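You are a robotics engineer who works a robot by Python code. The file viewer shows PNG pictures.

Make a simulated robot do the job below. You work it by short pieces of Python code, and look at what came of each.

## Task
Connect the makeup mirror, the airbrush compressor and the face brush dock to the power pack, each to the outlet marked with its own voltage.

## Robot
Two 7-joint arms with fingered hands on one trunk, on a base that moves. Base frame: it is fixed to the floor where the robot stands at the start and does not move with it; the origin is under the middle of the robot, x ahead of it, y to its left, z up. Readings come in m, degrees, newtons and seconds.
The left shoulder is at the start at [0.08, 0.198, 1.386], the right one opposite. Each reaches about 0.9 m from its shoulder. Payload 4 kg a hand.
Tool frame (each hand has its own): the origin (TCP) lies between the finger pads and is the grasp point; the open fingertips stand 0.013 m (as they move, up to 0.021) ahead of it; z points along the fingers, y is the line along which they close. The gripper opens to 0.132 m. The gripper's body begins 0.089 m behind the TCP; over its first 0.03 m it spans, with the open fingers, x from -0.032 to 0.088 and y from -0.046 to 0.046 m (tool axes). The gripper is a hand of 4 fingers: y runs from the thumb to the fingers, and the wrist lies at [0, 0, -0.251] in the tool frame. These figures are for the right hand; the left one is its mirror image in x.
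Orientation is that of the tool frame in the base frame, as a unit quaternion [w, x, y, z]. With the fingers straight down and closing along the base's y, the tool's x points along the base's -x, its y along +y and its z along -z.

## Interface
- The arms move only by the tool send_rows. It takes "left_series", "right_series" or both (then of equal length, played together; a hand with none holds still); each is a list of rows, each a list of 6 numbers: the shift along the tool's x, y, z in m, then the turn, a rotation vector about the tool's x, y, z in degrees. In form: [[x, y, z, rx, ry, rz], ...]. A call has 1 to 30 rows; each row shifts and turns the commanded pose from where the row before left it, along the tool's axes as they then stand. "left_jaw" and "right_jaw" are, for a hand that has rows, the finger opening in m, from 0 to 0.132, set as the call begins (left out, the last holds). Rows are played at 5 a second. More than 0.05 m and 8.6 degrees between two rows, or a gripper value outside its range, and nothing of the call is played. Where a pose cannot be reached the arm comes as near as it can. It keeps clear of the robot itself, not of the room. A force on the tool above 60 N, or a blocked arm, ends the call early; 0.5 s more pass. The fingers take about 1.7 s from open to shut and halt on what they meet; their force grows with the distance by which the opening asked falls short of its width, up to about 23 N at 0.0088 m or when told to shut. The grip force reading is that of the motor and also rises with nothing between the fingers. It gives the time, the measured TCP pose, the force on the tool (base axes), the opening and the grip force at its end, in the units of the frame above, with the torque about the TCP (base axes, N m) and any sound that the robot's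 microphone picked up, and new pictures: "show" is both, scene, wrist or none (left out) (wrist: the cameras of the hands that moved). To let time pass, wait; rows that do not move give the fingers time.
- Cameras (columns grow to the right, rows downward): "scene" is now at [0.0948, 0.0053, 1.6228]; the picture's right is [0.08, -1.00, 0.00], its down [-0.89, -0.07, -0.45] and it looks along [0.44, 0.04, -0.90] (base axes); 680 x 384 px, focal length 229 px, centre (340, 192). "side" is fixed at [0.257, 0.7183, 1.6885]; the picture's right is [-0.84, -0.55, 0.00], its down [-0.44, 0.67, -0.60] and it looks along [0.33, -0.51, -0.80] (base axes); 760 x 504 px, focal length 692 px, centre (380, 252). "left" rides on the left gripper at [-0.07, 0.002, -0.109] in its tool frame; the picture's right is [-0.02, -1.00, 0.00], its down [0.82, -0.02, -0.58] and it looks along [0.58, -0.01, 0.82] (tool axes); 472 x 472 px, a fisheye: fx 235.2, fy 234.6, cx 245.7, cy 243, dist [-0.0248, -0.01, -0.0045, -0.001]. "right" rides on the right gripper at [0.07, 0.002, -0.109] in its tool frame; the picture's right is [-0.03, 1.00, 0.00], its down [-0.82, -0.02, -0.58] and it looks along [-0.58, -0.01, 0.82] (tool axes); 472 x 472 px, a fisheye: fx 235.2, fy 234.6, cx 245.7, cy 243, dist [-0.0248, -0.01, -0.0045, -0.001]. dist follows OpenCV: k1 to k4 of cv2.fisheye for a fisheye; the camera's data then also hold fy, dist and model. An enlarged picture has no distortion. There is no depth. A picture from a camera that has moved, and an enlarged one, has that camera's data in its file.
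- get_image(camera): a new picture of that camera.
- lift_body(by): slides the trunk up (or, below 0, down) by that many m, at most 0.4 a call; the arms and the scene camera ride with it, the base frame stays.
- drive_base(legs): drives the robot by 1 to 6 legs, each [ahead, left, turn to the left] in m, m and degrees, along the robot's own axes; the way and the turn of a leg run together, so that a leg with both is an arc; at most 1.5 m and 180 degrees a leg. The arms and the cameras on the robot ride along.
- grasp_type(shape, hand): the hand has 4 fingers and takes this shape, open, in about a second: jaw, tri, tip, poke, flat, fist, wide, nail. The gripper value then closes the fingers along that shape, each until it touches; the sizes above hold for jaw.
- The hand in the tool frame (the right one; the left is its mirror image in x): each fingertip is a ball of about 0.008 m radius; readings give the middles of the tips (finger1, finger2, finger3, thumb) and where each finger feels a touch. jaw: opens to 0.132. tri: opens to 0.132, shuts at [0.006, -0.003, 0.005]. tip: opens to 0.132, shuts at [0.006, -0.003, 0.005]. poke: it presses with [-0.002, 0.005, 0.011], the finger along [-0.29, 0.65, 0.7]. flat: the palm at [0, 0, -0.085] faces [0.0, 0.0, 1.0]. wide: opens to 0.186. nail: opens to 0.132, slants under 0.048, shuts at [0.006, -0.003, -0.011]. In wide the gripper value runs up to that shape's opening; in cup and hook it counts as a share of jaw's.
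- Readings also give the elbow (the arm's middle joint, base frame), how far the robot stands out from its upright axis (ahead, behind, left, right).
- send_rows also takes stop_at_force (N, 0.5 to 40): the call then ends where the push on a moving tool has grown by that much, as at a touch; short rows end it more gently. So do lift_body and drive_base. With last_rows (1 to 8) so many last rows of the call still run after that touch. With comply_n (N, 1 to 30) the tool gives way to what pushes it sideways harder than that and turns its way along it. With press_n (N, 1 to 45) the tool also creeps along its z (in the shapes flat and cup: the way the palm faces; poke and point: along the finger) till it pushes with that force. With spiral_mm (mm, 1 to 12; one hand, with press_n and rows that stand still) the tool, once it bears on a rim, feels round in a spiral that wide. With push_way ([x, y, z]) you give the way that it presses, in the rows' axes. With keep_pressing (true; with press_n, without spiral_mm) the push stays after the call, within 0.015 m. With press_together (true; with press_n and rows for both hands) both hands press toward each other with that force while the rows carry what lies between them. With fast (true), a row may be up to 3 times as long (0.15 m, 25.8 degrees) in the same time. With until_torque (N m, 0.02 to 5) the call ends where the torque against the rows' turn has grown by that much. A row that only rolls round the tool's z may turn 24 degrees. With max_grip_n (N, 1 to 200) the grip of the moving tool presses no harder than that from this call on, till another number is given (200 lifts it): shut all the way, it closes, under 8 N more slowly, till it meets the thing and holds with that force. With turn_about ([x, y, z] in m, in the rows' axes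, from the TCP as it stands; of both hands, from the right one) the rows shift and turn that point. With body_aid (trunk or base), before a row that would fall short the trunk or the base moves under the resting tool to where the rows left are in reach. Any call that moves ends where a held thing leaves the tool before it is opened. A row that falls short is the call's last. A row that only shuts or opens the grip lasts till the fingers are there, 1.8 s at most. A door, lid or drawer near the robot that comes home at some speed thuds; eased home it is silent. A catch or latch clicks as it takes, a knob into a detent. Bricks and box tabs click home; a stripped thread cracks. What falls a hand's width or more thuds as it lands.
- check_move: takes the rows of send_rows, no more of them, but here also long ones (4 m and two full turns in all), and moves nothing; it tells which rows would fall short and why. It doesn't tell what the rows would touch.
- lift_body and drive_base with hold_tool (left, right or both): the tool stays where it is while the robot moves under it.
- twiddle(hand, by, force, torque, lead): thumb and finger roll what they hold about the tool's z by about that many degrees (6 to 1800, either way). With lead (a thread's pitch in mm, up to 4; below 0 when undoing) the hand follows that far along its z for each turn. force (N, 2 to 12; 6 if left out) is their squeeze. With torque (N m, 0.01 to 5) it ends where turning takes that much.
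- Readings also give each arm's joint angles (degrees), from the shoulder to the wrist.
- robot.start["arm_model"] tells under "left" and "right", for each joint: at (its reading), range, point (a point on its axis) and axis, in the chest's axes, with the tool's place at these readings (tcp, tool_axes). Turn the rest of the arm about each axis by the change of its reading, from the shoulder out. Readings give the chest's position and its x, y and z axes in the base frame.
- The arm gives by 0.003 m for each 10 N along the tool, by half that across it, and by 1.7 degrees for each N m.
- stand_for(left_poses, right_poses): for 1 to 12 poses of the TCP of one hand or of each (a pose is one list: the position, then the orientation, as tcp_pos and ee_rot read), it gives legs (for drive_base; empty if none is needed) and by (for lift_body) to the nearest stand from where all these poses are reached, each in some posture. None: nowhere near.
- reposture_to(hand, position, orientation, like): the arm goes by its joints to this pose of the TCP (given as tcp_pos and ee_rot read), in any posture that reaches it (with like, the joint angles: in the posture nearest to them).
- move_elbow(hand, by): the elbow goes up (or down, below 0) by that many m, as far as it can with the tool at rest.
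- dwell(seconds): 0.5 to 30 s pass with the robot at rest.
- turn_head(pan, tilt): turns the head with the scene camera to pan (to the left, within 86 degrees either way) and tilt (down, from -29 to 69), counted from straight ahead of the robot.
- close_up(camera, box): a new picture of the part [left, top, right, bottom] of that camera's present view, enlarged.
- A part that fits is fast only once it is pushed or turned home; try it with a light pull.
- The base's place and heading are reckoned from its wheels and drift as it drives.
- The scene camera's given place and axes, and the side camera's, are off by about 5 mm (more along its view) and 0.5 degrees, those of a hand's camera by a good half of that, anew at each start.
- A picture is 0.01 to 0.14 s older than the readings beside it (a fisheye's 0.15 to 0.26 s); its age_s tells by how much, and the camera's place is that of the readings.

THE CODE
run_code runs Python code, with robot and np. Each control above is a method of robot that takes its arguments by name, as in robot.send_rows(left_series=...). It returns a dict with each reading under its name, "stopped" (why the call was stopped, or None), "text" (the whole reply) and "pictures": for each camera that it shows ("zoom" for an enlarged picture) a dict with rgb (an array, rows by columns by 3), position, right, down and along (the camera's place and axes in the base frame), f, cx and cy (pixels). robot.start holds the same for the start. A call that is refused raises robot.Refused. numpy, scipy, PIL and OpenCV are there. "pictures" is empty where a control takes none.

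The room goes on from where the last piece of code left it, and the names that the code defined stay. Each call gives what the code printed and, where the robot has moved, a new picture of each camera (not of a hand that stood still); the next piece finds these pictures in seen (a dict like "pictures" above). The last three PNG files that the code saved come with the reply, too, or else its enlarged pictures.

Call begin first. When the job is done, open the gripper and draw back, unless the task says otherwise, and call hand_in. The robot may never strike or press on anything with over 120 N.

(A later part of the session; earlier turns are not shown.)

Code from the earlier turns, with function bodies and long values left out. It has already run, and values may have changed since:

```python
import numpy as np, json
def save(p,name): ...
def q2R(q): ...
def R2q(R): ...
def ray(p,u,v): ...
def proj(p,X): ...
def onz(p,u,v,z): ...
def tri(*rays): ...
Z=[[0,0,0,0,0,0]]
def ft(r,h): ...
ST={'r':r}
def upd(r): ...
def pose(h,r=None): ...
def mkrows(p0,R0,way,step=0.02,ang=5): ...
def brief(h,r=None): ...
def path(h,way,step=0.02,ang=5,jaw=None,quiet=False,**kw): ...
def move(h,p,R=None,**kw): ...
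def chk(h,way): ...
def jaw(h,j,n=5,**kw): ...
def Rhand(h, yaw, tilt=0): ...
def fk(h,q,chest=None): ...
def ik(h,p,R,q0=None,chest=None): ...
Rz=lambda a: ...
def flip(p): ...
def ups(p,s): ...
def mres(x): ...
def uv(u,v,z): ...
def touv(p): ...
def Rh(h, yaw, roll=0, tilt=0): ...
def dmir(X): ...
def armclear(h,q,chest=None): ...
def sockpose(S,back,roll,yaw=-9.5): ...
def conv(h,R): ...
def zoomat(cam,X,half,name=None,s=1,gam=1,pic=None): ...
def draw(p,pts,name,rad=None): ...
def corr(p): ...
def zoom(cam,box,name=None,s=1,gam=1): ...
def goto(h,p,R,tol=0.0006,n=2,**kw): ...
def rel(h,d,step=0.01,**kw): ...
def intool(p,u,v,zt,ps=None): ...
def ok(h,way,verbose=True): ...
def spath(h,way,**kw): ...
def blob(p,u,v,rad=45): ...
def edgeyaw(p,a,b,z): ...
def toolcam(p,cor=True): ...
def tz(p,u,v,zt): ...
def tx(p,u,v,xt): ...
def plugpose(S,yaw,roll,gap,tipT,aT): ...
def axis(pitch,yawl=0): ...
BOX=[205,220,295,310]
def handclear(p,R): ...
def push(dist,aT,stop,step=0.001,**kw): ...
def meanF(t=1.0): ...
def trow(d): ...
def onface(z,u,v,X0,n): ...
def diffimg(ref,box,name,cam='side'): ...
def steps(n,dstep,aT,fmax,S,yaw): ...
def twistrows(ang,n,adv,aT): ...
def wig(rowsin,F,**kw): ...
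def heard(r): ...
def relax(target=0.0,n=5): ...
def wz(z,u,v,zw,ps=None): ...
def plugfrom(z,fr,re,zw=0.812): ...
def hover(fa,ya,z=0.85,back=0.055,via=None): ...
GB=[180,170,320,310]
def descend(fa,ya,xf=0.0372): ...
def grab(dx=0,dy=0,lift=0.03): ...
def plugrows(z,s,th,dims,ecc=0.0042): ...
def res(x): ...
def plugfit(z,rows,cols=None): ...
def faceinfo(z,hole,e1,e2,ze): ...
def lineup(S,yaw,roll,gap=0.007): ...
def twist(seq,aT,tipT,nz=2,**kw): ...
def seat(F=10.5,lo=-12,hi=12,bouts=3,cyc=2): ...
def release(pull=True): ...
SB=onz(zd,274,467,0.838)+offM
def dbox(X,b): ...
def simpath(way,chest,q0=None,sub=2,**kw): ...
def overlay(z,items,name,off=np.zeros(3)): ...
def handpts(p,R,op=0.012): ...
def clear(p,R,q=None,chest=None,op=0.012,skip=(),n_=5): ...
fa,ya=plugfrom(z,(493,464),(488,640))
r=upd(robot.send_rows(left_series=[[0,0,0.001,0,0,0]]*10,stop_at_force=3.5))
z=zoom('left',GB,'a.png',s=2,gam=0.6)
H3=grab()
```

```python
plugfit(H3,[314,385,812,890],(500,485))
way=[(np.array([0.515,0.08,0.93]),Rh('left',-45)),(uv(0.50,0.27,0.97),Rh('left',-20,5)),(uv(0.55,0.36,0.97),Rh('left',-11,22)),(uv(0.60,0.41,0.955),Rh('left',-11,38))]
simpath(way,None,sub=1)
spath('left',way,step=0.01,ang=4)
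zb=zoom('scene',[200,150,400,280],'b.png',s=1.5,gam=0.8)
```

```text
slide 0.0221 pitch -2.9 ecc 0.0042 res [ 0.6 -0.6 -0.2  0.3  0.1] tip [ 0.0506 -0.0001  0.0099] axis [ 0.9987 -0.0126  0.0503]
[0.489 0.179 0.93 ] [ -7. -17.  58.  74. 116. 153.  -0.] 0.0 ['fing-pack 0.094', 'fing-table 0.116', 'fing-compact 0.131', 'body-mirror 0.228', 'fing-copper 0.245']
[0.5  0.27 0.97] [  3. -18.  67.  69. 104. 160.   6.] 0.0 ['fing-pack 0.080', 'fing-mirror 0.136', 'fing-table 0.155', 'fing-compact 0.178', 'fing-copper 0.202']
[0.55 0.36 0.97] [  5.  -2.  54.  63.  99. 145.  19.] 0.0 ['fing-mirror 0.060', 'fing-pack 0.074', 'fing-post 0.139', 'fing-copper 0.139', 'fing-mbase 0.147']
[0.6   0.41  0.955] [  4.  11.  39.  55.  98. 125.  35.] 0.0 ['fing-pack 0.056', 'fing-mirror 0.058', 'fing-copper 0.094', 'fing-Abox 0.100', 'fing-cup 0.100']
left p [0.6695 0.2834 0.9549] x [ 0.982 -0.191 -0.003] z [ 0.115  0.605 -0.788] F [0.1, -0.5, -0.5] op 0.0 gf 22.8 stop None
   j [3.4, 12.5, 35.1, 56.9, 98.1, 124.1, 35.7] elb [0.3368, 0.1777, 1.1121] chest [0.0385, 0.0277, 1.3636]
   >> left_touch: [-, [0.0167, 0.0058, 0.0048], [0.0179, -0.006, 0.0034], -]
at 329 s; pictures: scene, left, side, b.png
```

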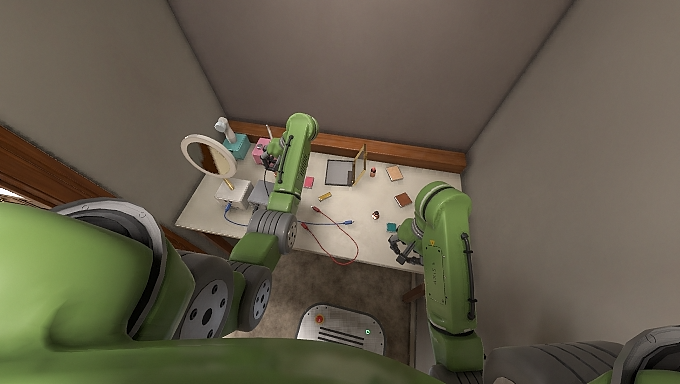

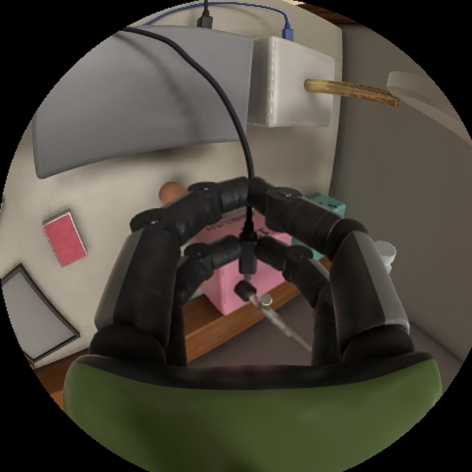

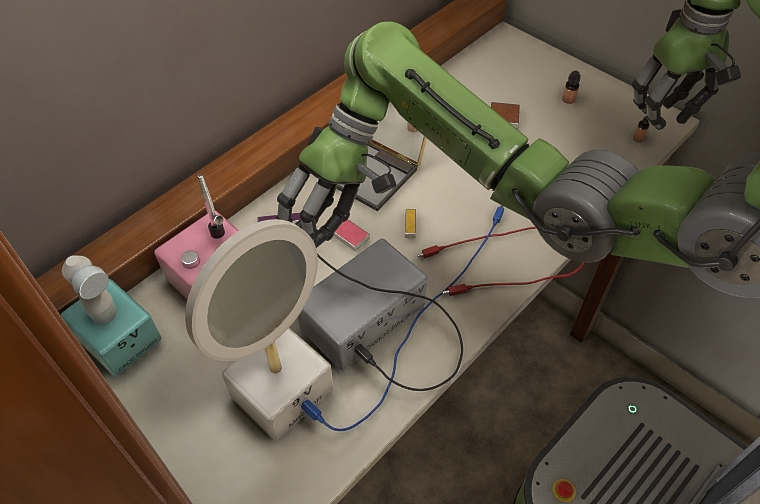

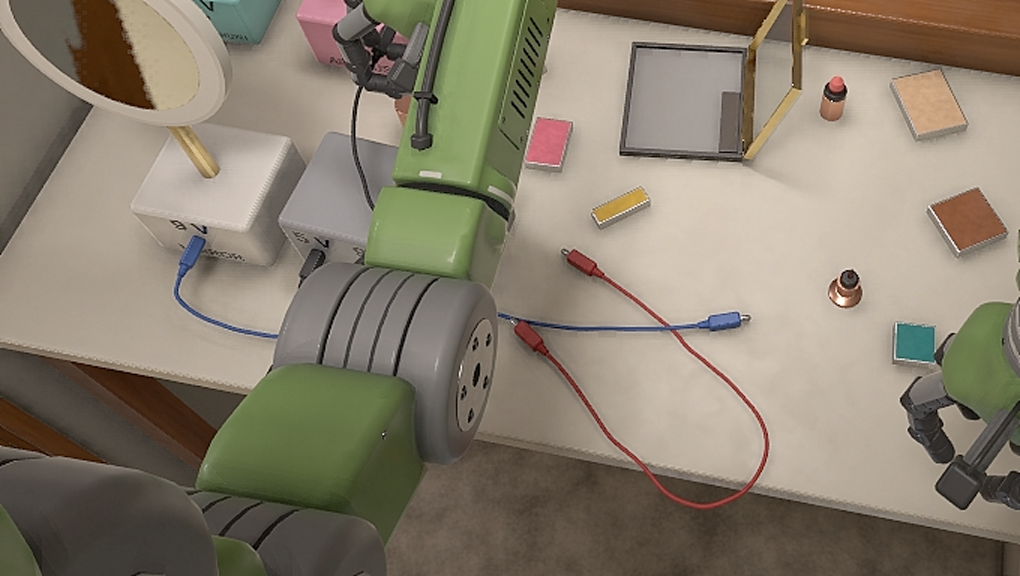

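```python
r=upd(robot.drive_base(legs=[[0.10,-0.018,0],[0,0,-16]],hold_tool='left')); brief('left'); brief('right'); print(r['robot x, y, heading'],r['stands out'],touv(pose('right')[0]))
tipT,aT=np.array([0.0506,0,0.0095]),axis(-2,0.5)
wayB=[(uv(0.625,0.47,0.925),Rh('left',-11,48)),(uv(0.63,0.55,0.895),Rh('left',-11,52)),(uv(0.628,0.61,0.87),Rh('left',-11,50)),plugpose(SB,-11,48,0.022,tipT,aT)]
simpath([pose('left')]+wayB+[plugpose(SB,-11,48,-0.012,tipT,aT),plugpose(SB,-11,40,-0.012,tipT,aT),plugpose(SB,-11,56,-0.012,tipT,aT)],None,sub=1,skip=('table',))
print(ok('left',wayB+[plugpose(SB,-11,48,-0.016,tipT,aT),plugpose(SB,-11,40,-0.016,tipT,aT),plugpose(SB,-11,56,-0.016,tipT,aT)]))
```

```text
left p [0.6718 0.2812 0.9555] x [ 0.981 -0.194  0.003] z [ 0.121  0.6   -0.791] F [0.1, -0.6, 1.0] op 0.0 gf 23.6 stop None
   j [29.1, -20.3, 46.4, 86.2, 98.9, 124.6, 23.3] elb [0.3453, 0.1261, 1.0725] chest [0.1334, -0.0115, 1.3634]
   >> left_touch: [-, [0.0174, 0.0061, 0.0047], [0.018, -0.0063, 0.0041], -]
right p [ 0.3667 -0.2799  0.9995] x [-0.566  0.824  0.004] z [-0.003  0.004 -1.   ] F [0.2, -0.6, 0.0] op 0.0191 gf 0.1 stop None
   j [-15.7, -55.5, 85.0, 88.4, 106.3, 163.5, 59.4] elb [0.0846, -0.2198, 1.1403] chest [0.1334, -0.0115, 1.3634]
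   >> left_touch: [-, [0.0174, 0.0061, 0.0047], [0.018, -0.0063, 0.0041], -]
[0.1305, -0.0114, -27.9] [0.436, 0.275, 0.547, 0.301] [ 0.4144 -0.2026  0.9995]
[0.604 0.407 0.956] [ 29. -20.  47.  86.  99. 125.  23.] 0.0 ['fing-pack 0.057', 'fing-mirror 0.062', 'fing-copper 0.094', 'fing-cup 0.098', 'fing-Abox 0.098']
[0.625 0.47  0.925] [ 33. -12.  36.  78. 101. 106.  37.] 0.0 ['fing-pack 0.032', 'fing-Abox 0.052', 'fing-copper 0.057', 'fing-mbase 0.060', 'fing-cup 0.065']
[0.63  0.55  0.895] [ 42.  -3.  29.  69. 106.  88.  45.] 0.0 ['cam-mirror 0.029', 'fing-pack 0.030', 'fing-Abox 0.037', 'blk-cup 0.042', 'fing-mbase 0.044']
[0.628 0.61  0.87 ] [ 50.   5.  24.  61. 113.  77.  46.] 0.0 ['cam-post 0.017', 'cam-mirror 0.024', 'fing-Abox 0.039', 'fing-mbase 0.041', 'fing-Bbox 0.042']
[0.626 0.655 0.844] [ 56.  13.  19.  54. 120.  66.  46.] 0.0 ['fore-mirror 0.010', 'cam-post 0.010', 'cam-mbase 0.024', 'body-Abox 0.039', 'fing-Bbox 0.042']
[0.66  0.655 0.844] [ 53.  20.  15.  47. 118.  66.  51.] 0.0 ['body-Abox 0.007', 'fing-Bbox 0.008', 'fing-brush 0.023', 'fore-mirror 0.025', 'body-knob 0.025']
[0.66  0.656 0.844] [ 56.  22.  17.  45. 127.  71.  41.] 0.0 ['fing-Bbox 0.008', 'fore-mirror 0.009', 'body-Abox 0.016', 'body-brush 0.021', 'body-knob 0.035']
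[0.66  0.655 0.843] [ 51.  21.  11.  47. 107.  62.  63.] 0.0 ['body-Abox 0.005', 'fing-Bbox 0.008', 'blk-knob 0.016', 'cam-mbase 0.019', 'fing-brush 0.022']
True
at 334 s; pictures: scene, right, side
```

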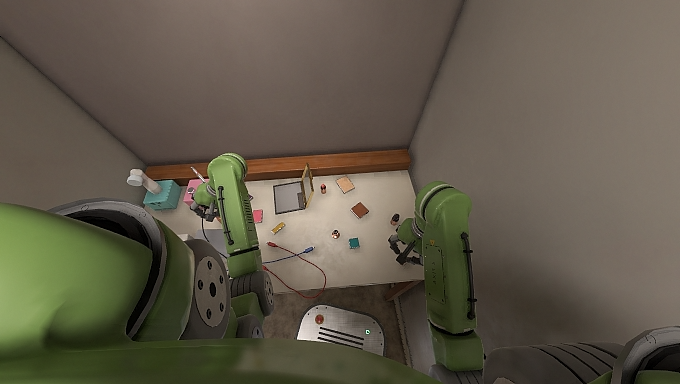

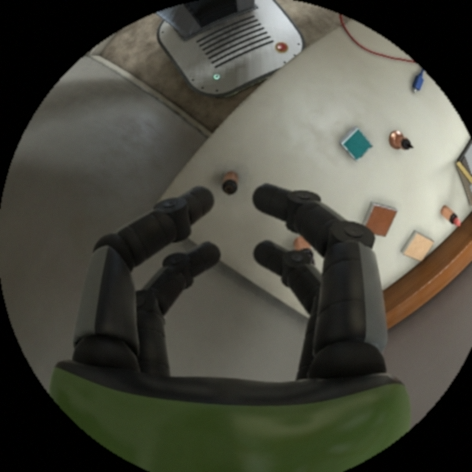

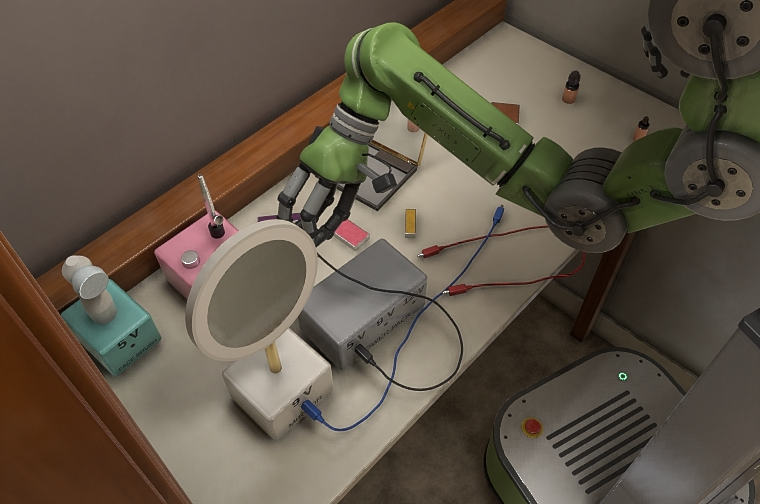

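```python
ALLREF=zoom('side',[30,150,450,450],None)
w1=[(uv(0.627,0.47,0.925),Rh('left',-11,48)),(uv(0.633,0.55,0.897),Rh('left',-11,52))]
spath('left',w1,step=0.007,ang=3,stop_at_force=4)
z=zoom('left',[100,130,400,430],'a.png',s=2,gam=0.6)
zb=zoom('side',[100,100,400,330],'b.png',s=1.5,gam=0.8)
```

```text
left p [0.7279 0.4165 0.8965] x [ 0.981 -0.196  0.002] z [ 0.156  0.774 -0.614] F [1.0, 0.4, -0.4] op 0.0 gf 22.9 stop None
   j [41.9, -2.3, 27.5, 70.3, 106.3, 87.9, 44.0] elb [0.3897, 0.1476, 1.0597] chest [0.1338, -0.0112, 1.3634]
   >> left_touch: [-, [0.0175, 0.0056, 0.0054], [0.018, -0.006, 0.0035], -]
at 341 s; pictures: scene, left, side, a.png, b.png
```

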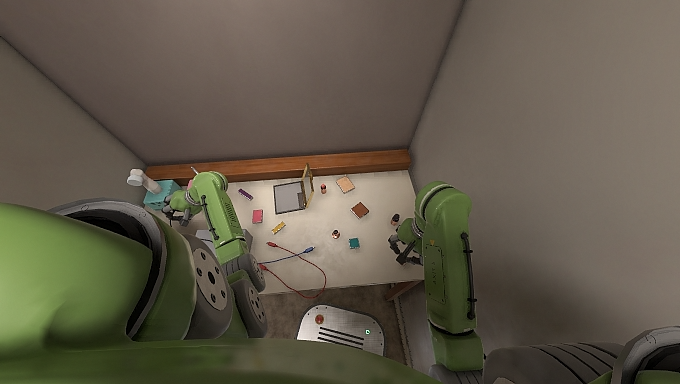

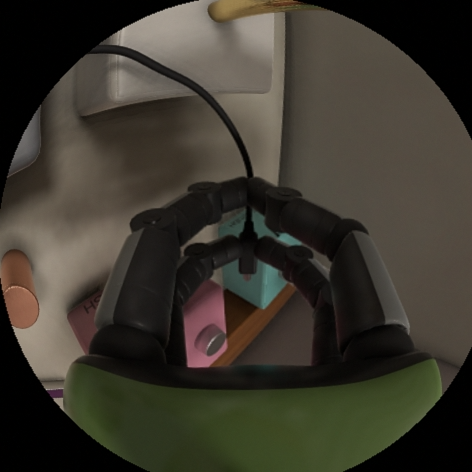

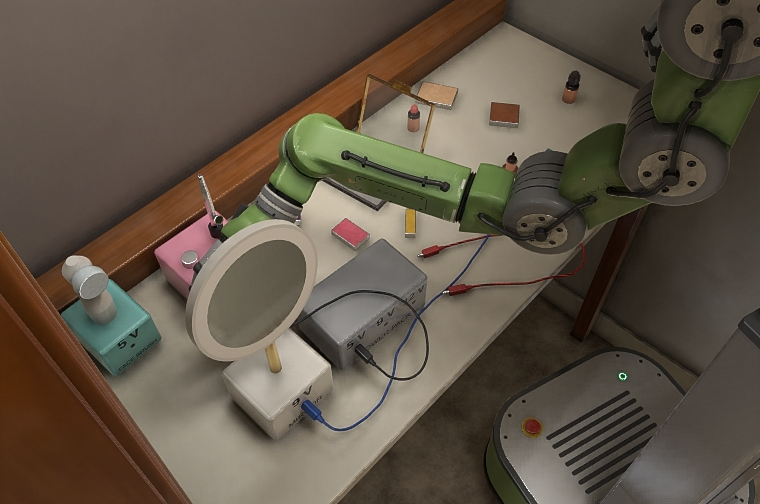

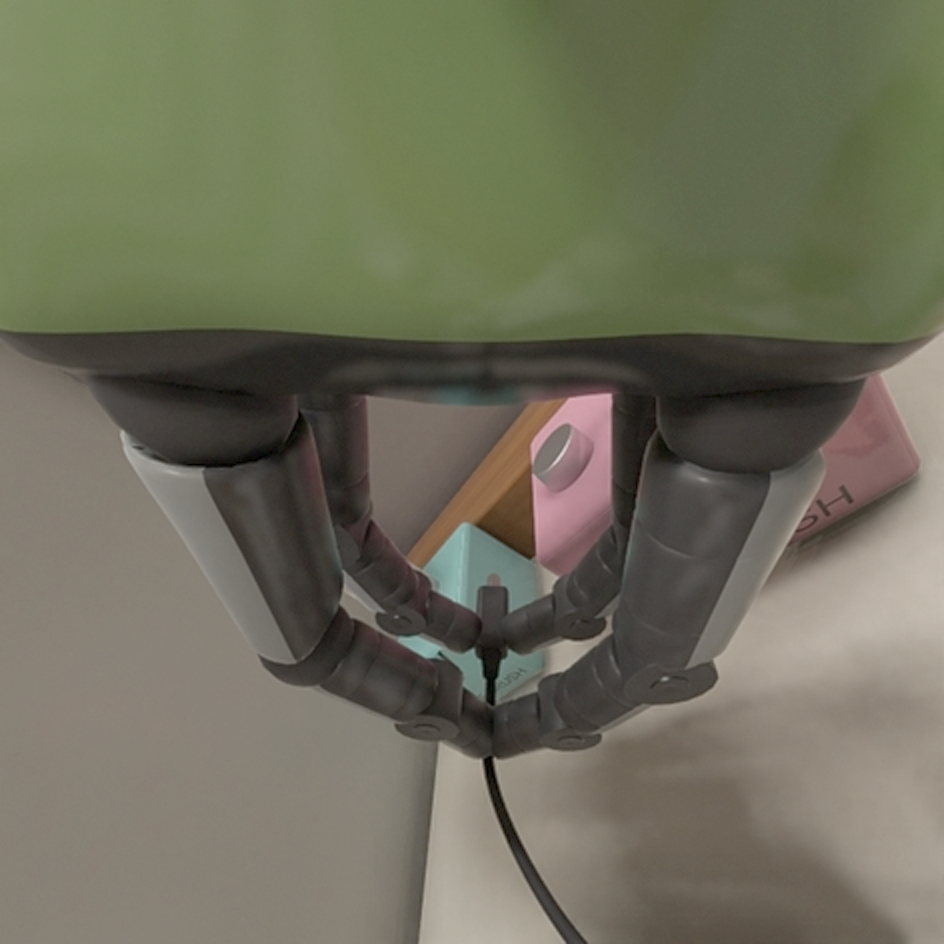

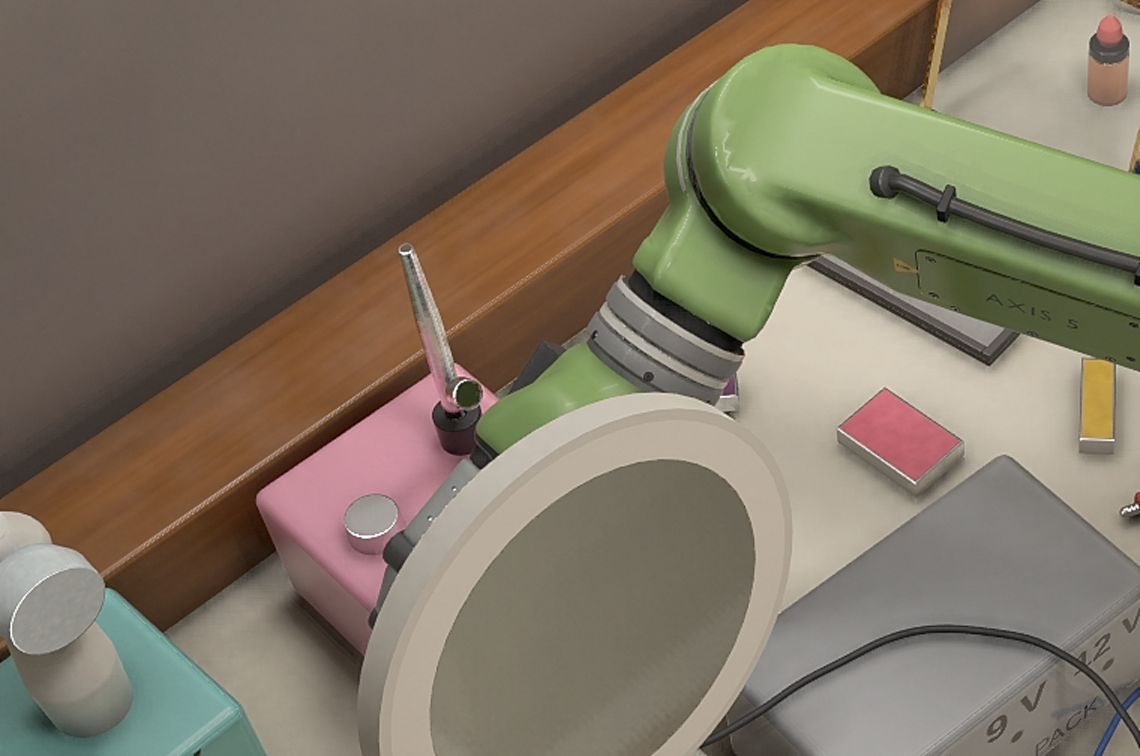

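```python
w2=[(uv(0.632,0.61,0.87),Rh('left',-11,52)),plugpose(SB,-11,52,0.018,tipT,aT)]
spath('left',w2,step=0.006,ang=3,stop_at_force=4)
Vb=zoom('left',[180,220,320,360],'a.png',s=2,gam=0.5)
zb=zoom('side',[50,150,380,420],'b.png',s=1.5,gam=0.8)
z=zoom('left',BOX,'c.png',s=2,gam=0.5)
print(clear(*pose('left'),ST['r']['left_joint angles'],skip=('table',)))
```

```text
left p [0.7469 0.5183 0.8432] x [ 0.976 -0.217  0.009] z [ 0.177  0.77  -0.613] F [0.0, 0.4, 0.1] op 0.0 gf 22.7 stop None
   j [54.2, 13.6, 15.8, 53.5, 114.1, 64.7, 52.8] elb [0.4318, 0.1926, 1.0705] chest [0.1343, -0.0125, 1.3637]
   >> left_touch: [-, [0.0171, 0.006, 0.0049], [0.0182, -0.0065, 0.0045], -]
['cam-post 0.013', 'cam-mbase 0.018', 'fore-mirror 0.025', 'blk-Abox 0.030', 'fing-Bbox 0.037']
at 348 s; pictures: scene, left, side, a.png, b.png, c.png
```

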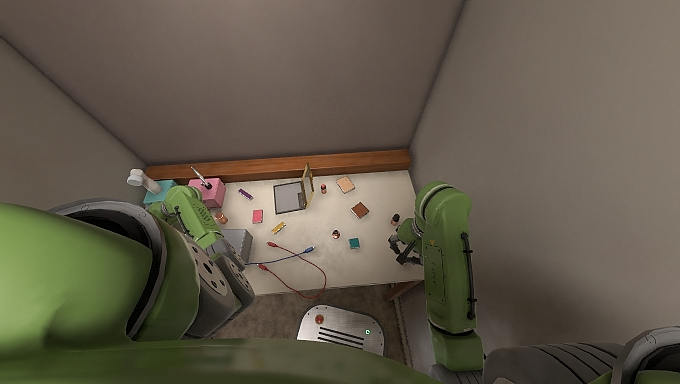

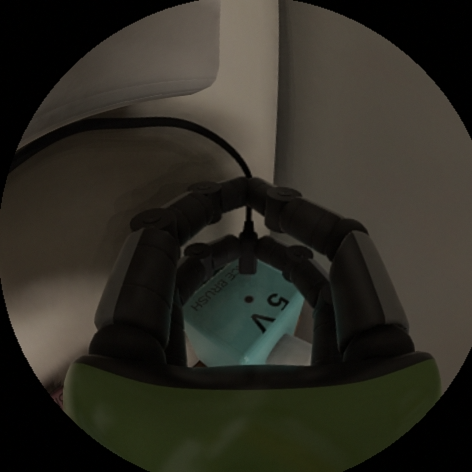

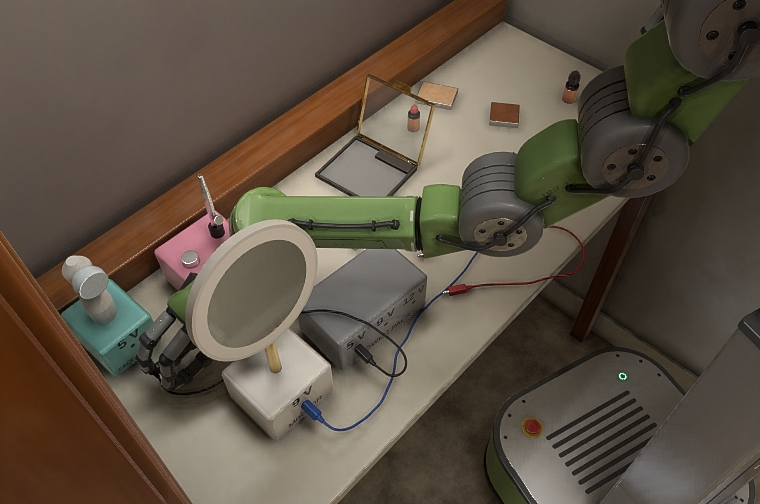

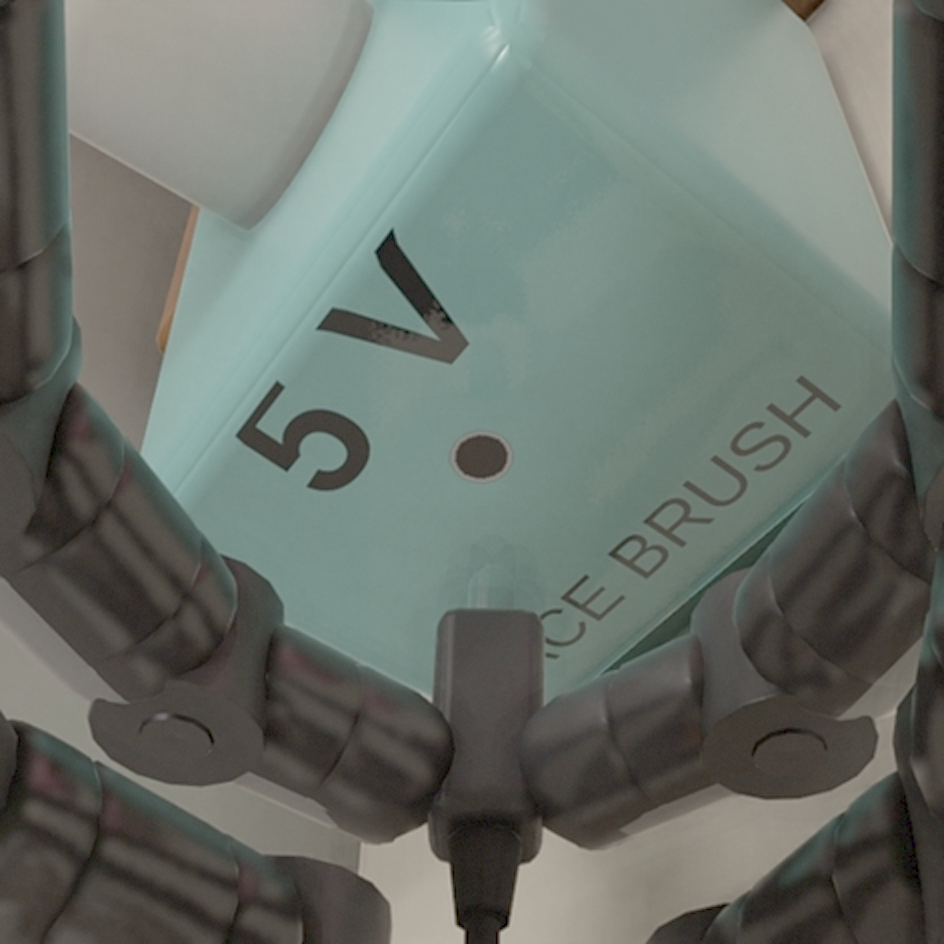

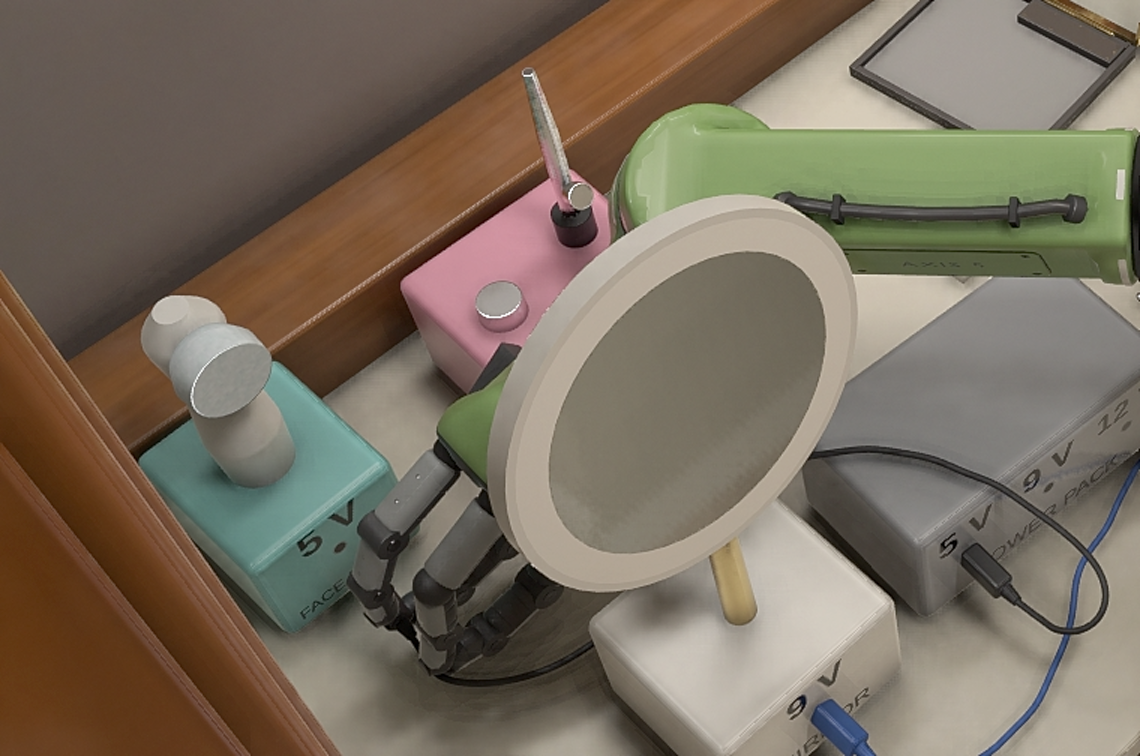

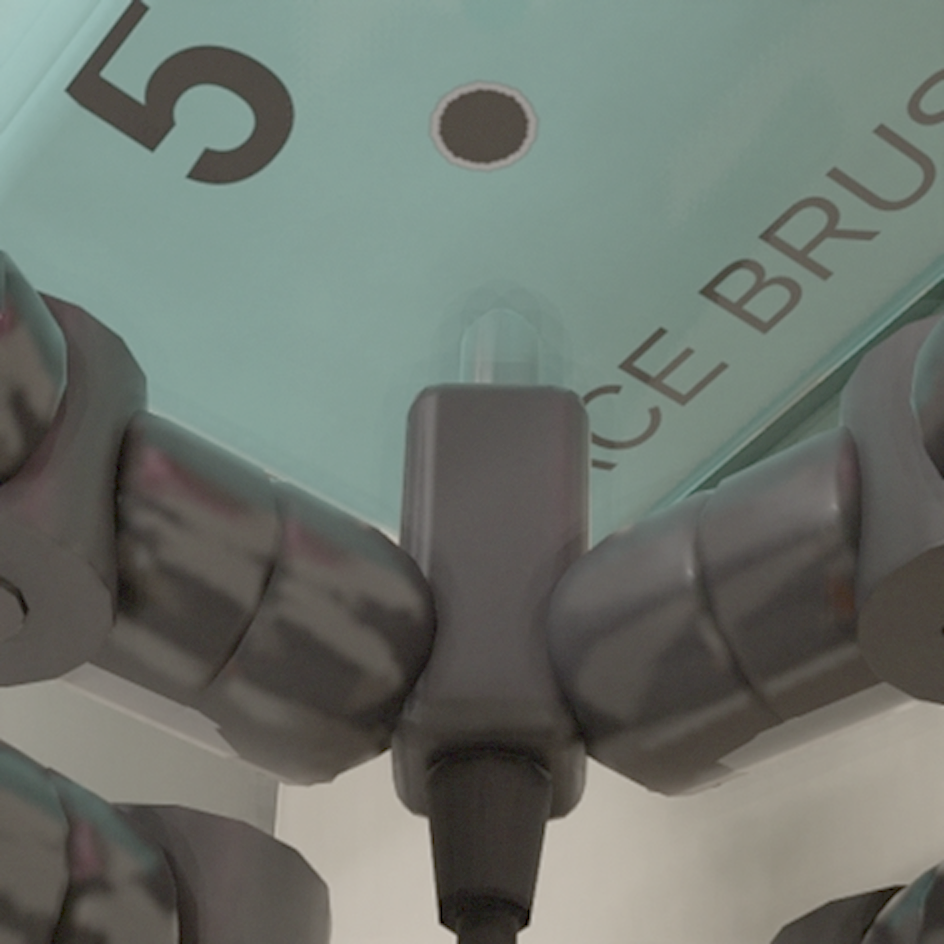

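```python
tipT,aT=plugfit(z,[306,384,817,897],(501,486))
b=blob(Vb,482,456); print(b)
faceinfo(Vb,b[:2],(190,500),(500,68),0.873)
faceinfo(Vb,b[:2],(610,668),(810,497),0.801)
faceinfo(Vb,b[:2],(236,436),(393,231),0.868)
```

```text
slide 0.0217 pitch -1.4 ecc 0.0041 res [ 2.5 -1.9 -2.6  2.  -0.3] tip [ 0.0504 -0.      0.0089] axis [ 0.9996 -0.0122  0.0245]
(np.float64(480.98968481375357), np.float64(456.36676217765046), np.int32(51), np.int32(43))
yaw -4.6 hole on that plane [0.7936 0.5009 0.8504] hole at z .838 [0.8226 0.513  0.838 ]
yaw -7.9 hole on that plane [0.8183 0.5112 0.8398] hole at z .838 [0.8226 0.513  0.838 ]
yaw -9.9 hole on that plane [0.8115 0.5084 0.8427] hole at z .838 [0.8226 0.513  0.838 ]
at 348 s; pictures: none, as the robot has not moved
```

```python
zB=zoom('side',[55,275,175,385],'a.png',s=1.8,gam=0.7)
```

```text
at 351 s; pictures: a.png
```

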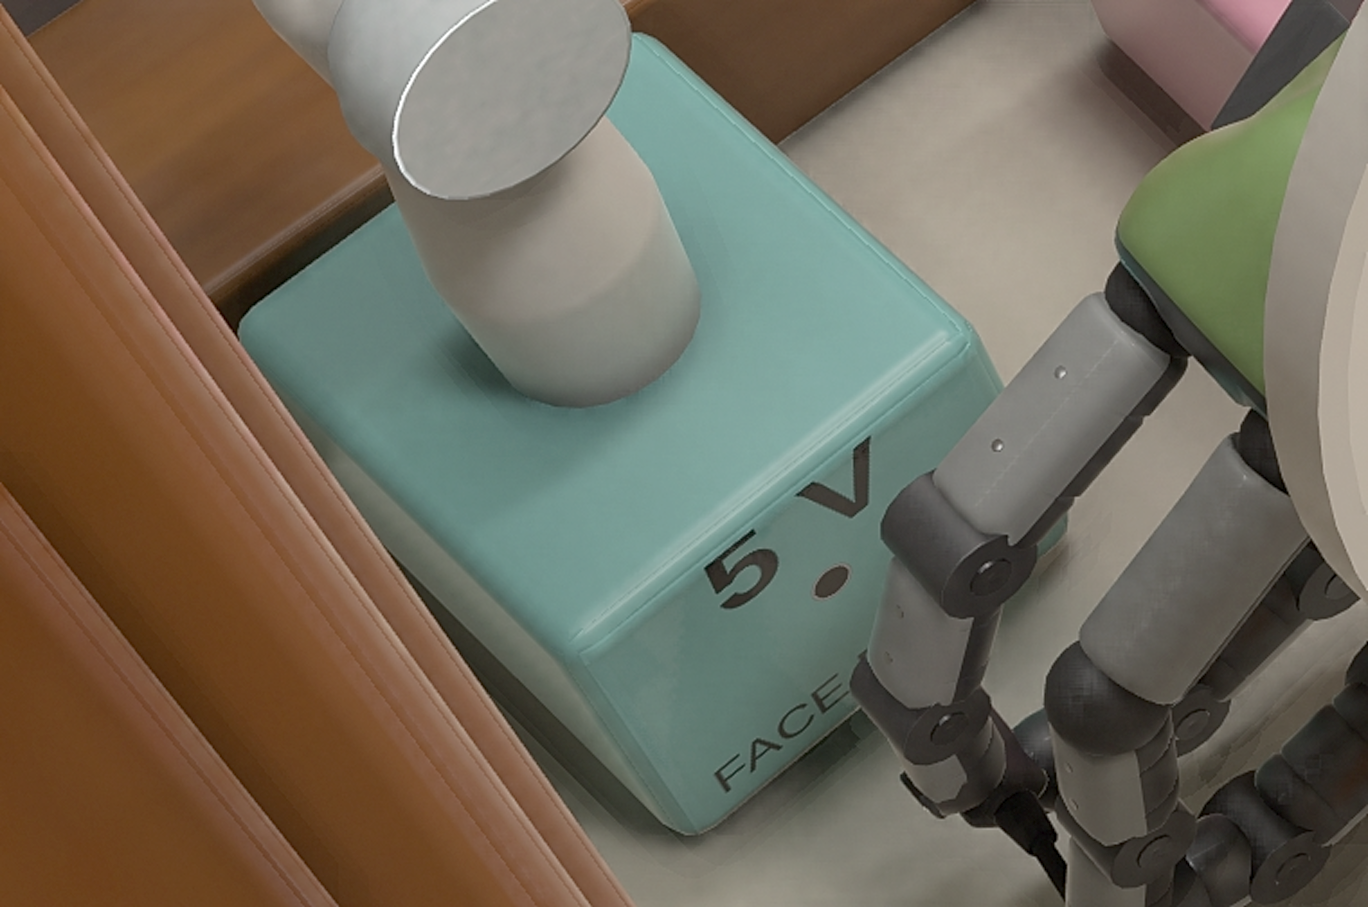

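```python
print(edgeyaw(zB,(590,653),(962,353),0.872)[0],edgeyaw(zB,(575,634),(948,334),0.876)[0],edgeyaw(zB,(705,568),(871,437),0.868)[0],edgeyaw(zB,(700,831),(858,708),0.801)[0])
a,b_=onz(zB,655,40,0.875),onz(zB,962,315,0.875); print(np.degrees(np.arctan2(*(a-b_)[[1,0]])))
a,b_=onz(zB,250,308,0.875),onz(zB,392,204,0.875); print(edgeyaw(zB,(250,308),(392,204),0.875)[0])
```

```text
-7.508058934304682 -7.470711895839702 -8.318411400676869 -9.902902843740943
-7.869677086625034
-8.333974624457234
at 351 s; pictures: none, as the robot has not moved
```

```python
SB=np.array([0.8195,0.5117,0.839]); YB=-8.5
simpath([plugpose(SB,YB,ro,g,tipT,aT) for ro,g in [(44,0.017),(44,-0.012),(36,-0.012),(40,-0.012),(50,-0.012)]],None,sub=1,skip=('table','Bbox'))
```

```text
[0.636 0.654 0.845] [ 55.  17.  18.  50. 121.  72.  45.] 0.0 ['fore-mirror 0.011', 'cam-post 0.024', 'body-Abox 0.027', 'cam-mbase 0.032', 'body-brush 0.043']
[0.665 0.656 0.845] [ 54.  25.  14.  44. 120.  70.  49.] 0.0 ['body-Abox 0.006', 'body-brush 0.017', 'body-knob 0.021', 'wr-airb 0.023', 'fore-mirror 0.023']
[0.665 0.656 0.846] [ 56.  27.  15.  42. 128.  75.  40.] 0.0 ['fore-mirror 0.006', 'body-brush 0.012', 'body-Abox 0.018', 'body-knob 0.034', 'wr-airb 0.039']
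[0.665 0.656 0.845] [ 55.  26.  15.  43. 124.  73.  44.] 0.0 ['body-Abox 0.012', 'body-brush 0.014', 'fore-mirror 0.014', 'body-knob 0.028', 'wr-airb 0.029']
[0.665 0.655 0.844] [ 52.  25.  11.  44. 113.  68.  57.] 0.0 ['body-Abox -0.001', 'body-knob 0.014', 'fing-brush 0.017', 'wr-airb 0.020', 'cam-mbase 0.034']
at 351 s; pictures: none, as the robot has not moved
```

```python
def lineup(S,yaw,roll,gap=0.007,pre=0.008,**kw):
    spath('left',[plugpose(S,yaw,roll,gap+pre,tipT,aT),plugpose(S,yaw,roll,gap,tipT,aT)],step=0.005,ang=2.5,**kw)
    upd(robot.send_rows(left_series=Z*2))
    z=zoom('left',BOX,'a.png',s=2,gam=0.5); T=toolcam(z); e=proj(T,tipT+gap*aT); print('expected',e); return z
z=lineup(SB,YB,42,gap=0.008,stop_at_force=4)
zb=zoom('side',[50,150,380,420],'b.png',s=1.5,gam=0.8)
```

```text
left p [0.7603 0.5148 0.8447] x [ 0.984 -0.175  0.017] z [ 0.129  0.654 -0.745] F [0.2, -0.6, -0.9] op 0.0 gf 22.9 stop None
   j [55.5, 19.3, 17.7, 48.7, 123.4, 72.9, 43.3] elb [0.4598, 0.2124, 1.0922] chest [0.1346, -0.0124, 1.3637]
   >> left_touch: [-, [0.0177, 0.0065, 0.0056], [0.0178, -0.0061, 0.0038], -]
expected [502.9381 243.9296]
at 357 s; pictures: scene, left, side, a.png, b.png
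```

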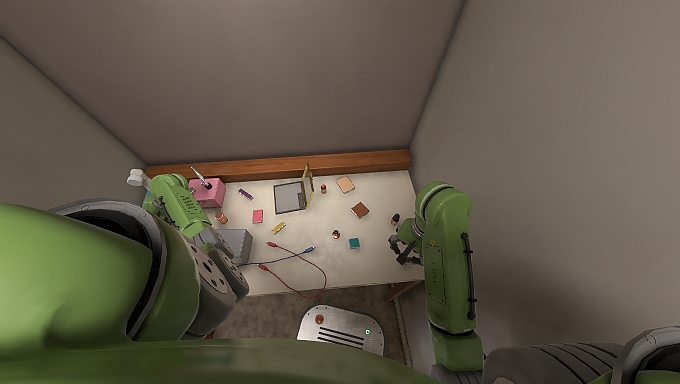

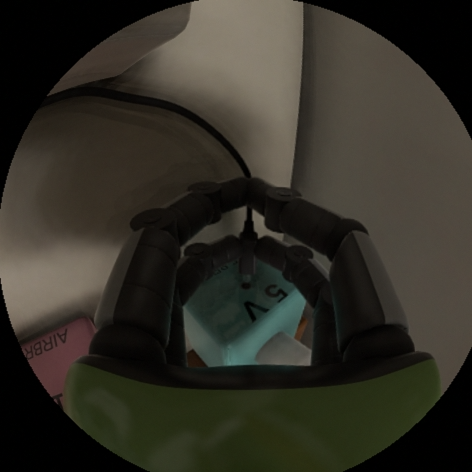

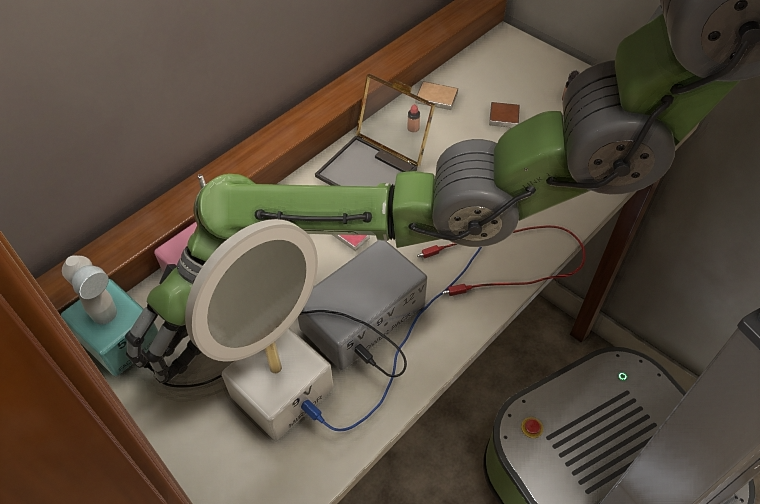

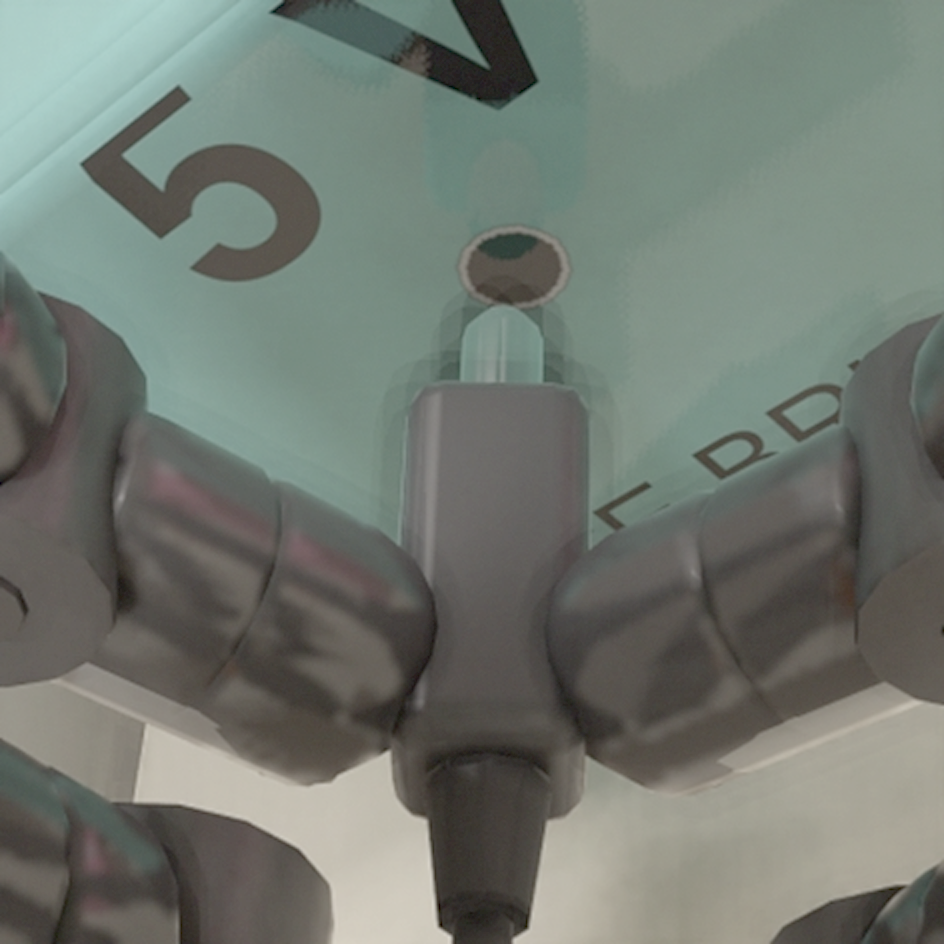

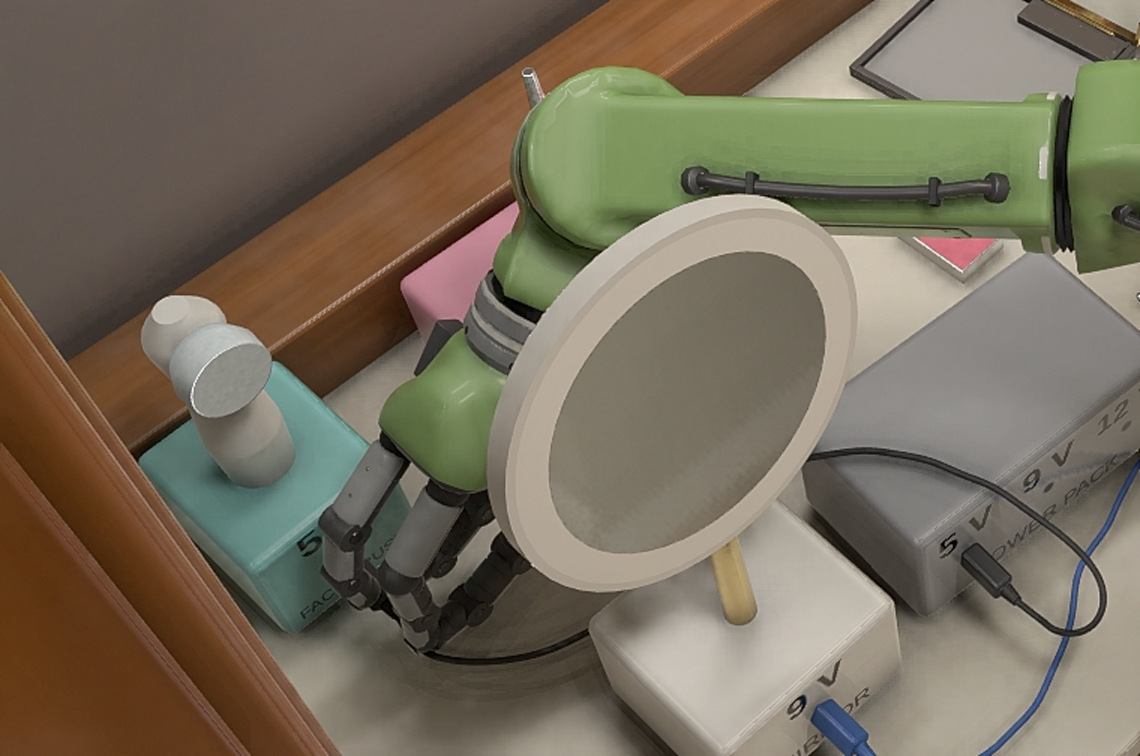

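```python
trow([0,0.00075,-0.0016])
z=zoom('left',[225,245,275,295],'a.png',s=2,gam=0.5)
```

```text
at 358 s; pictures: scene, side, a.png
```

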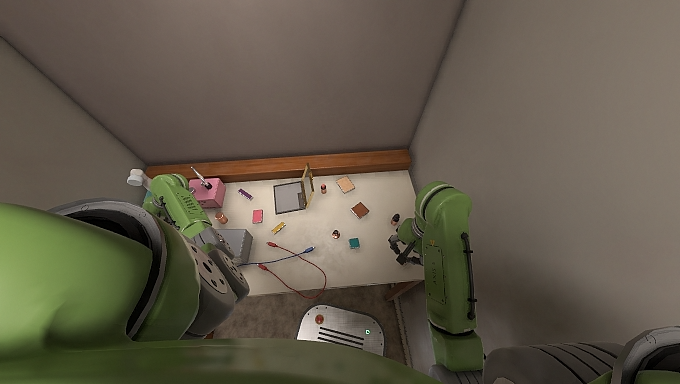

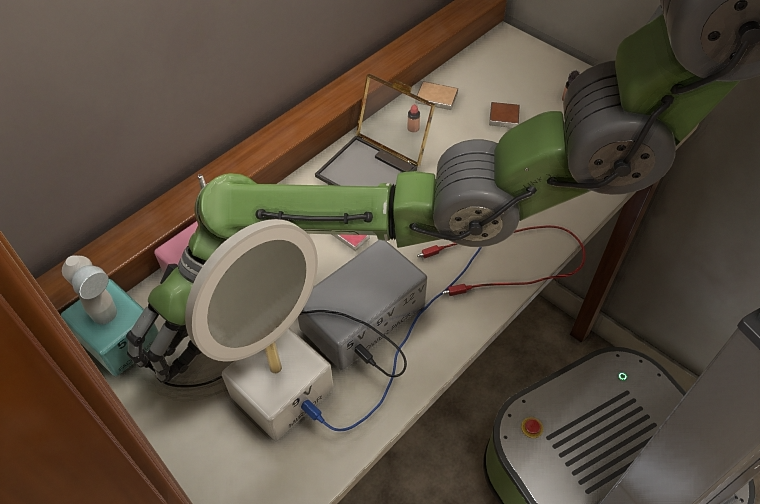

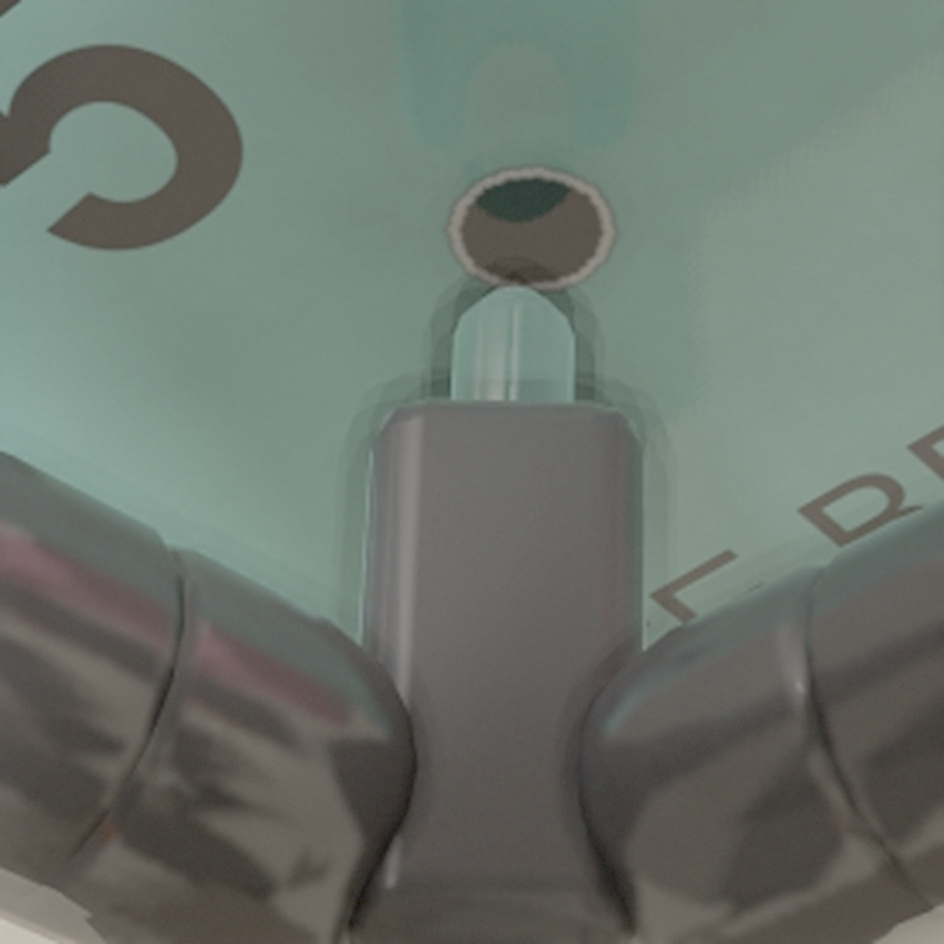

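```python
upd(robot.send_rows(left_series=Z*5)); brief('left')
z=zoom('left',[225,245,275,295],'a.png',s=2,gam=0.5)
```

```text
left p [0.7604 0.5143 0.8452] x [ 0.984 -0.175  0.017] z [ 0.129  0.654 -0.745] F [-0.6, 0.6, 0.8] op 0.0 gf 22.7 stop None
   j [55.4, 19.0, 17.8, 49.0, 123.4, 73.1, 43.3] elb [0.4598, 0.2102, 1.0932] chest [0.1344, -0.0124, 1.3637]
   >> left_touch: [-, [0.0179, 0.0066, 0.0055], [0.0182, -0.0061, 0.0039], -]
at 359 s; pictures: scene, side, a.png
```

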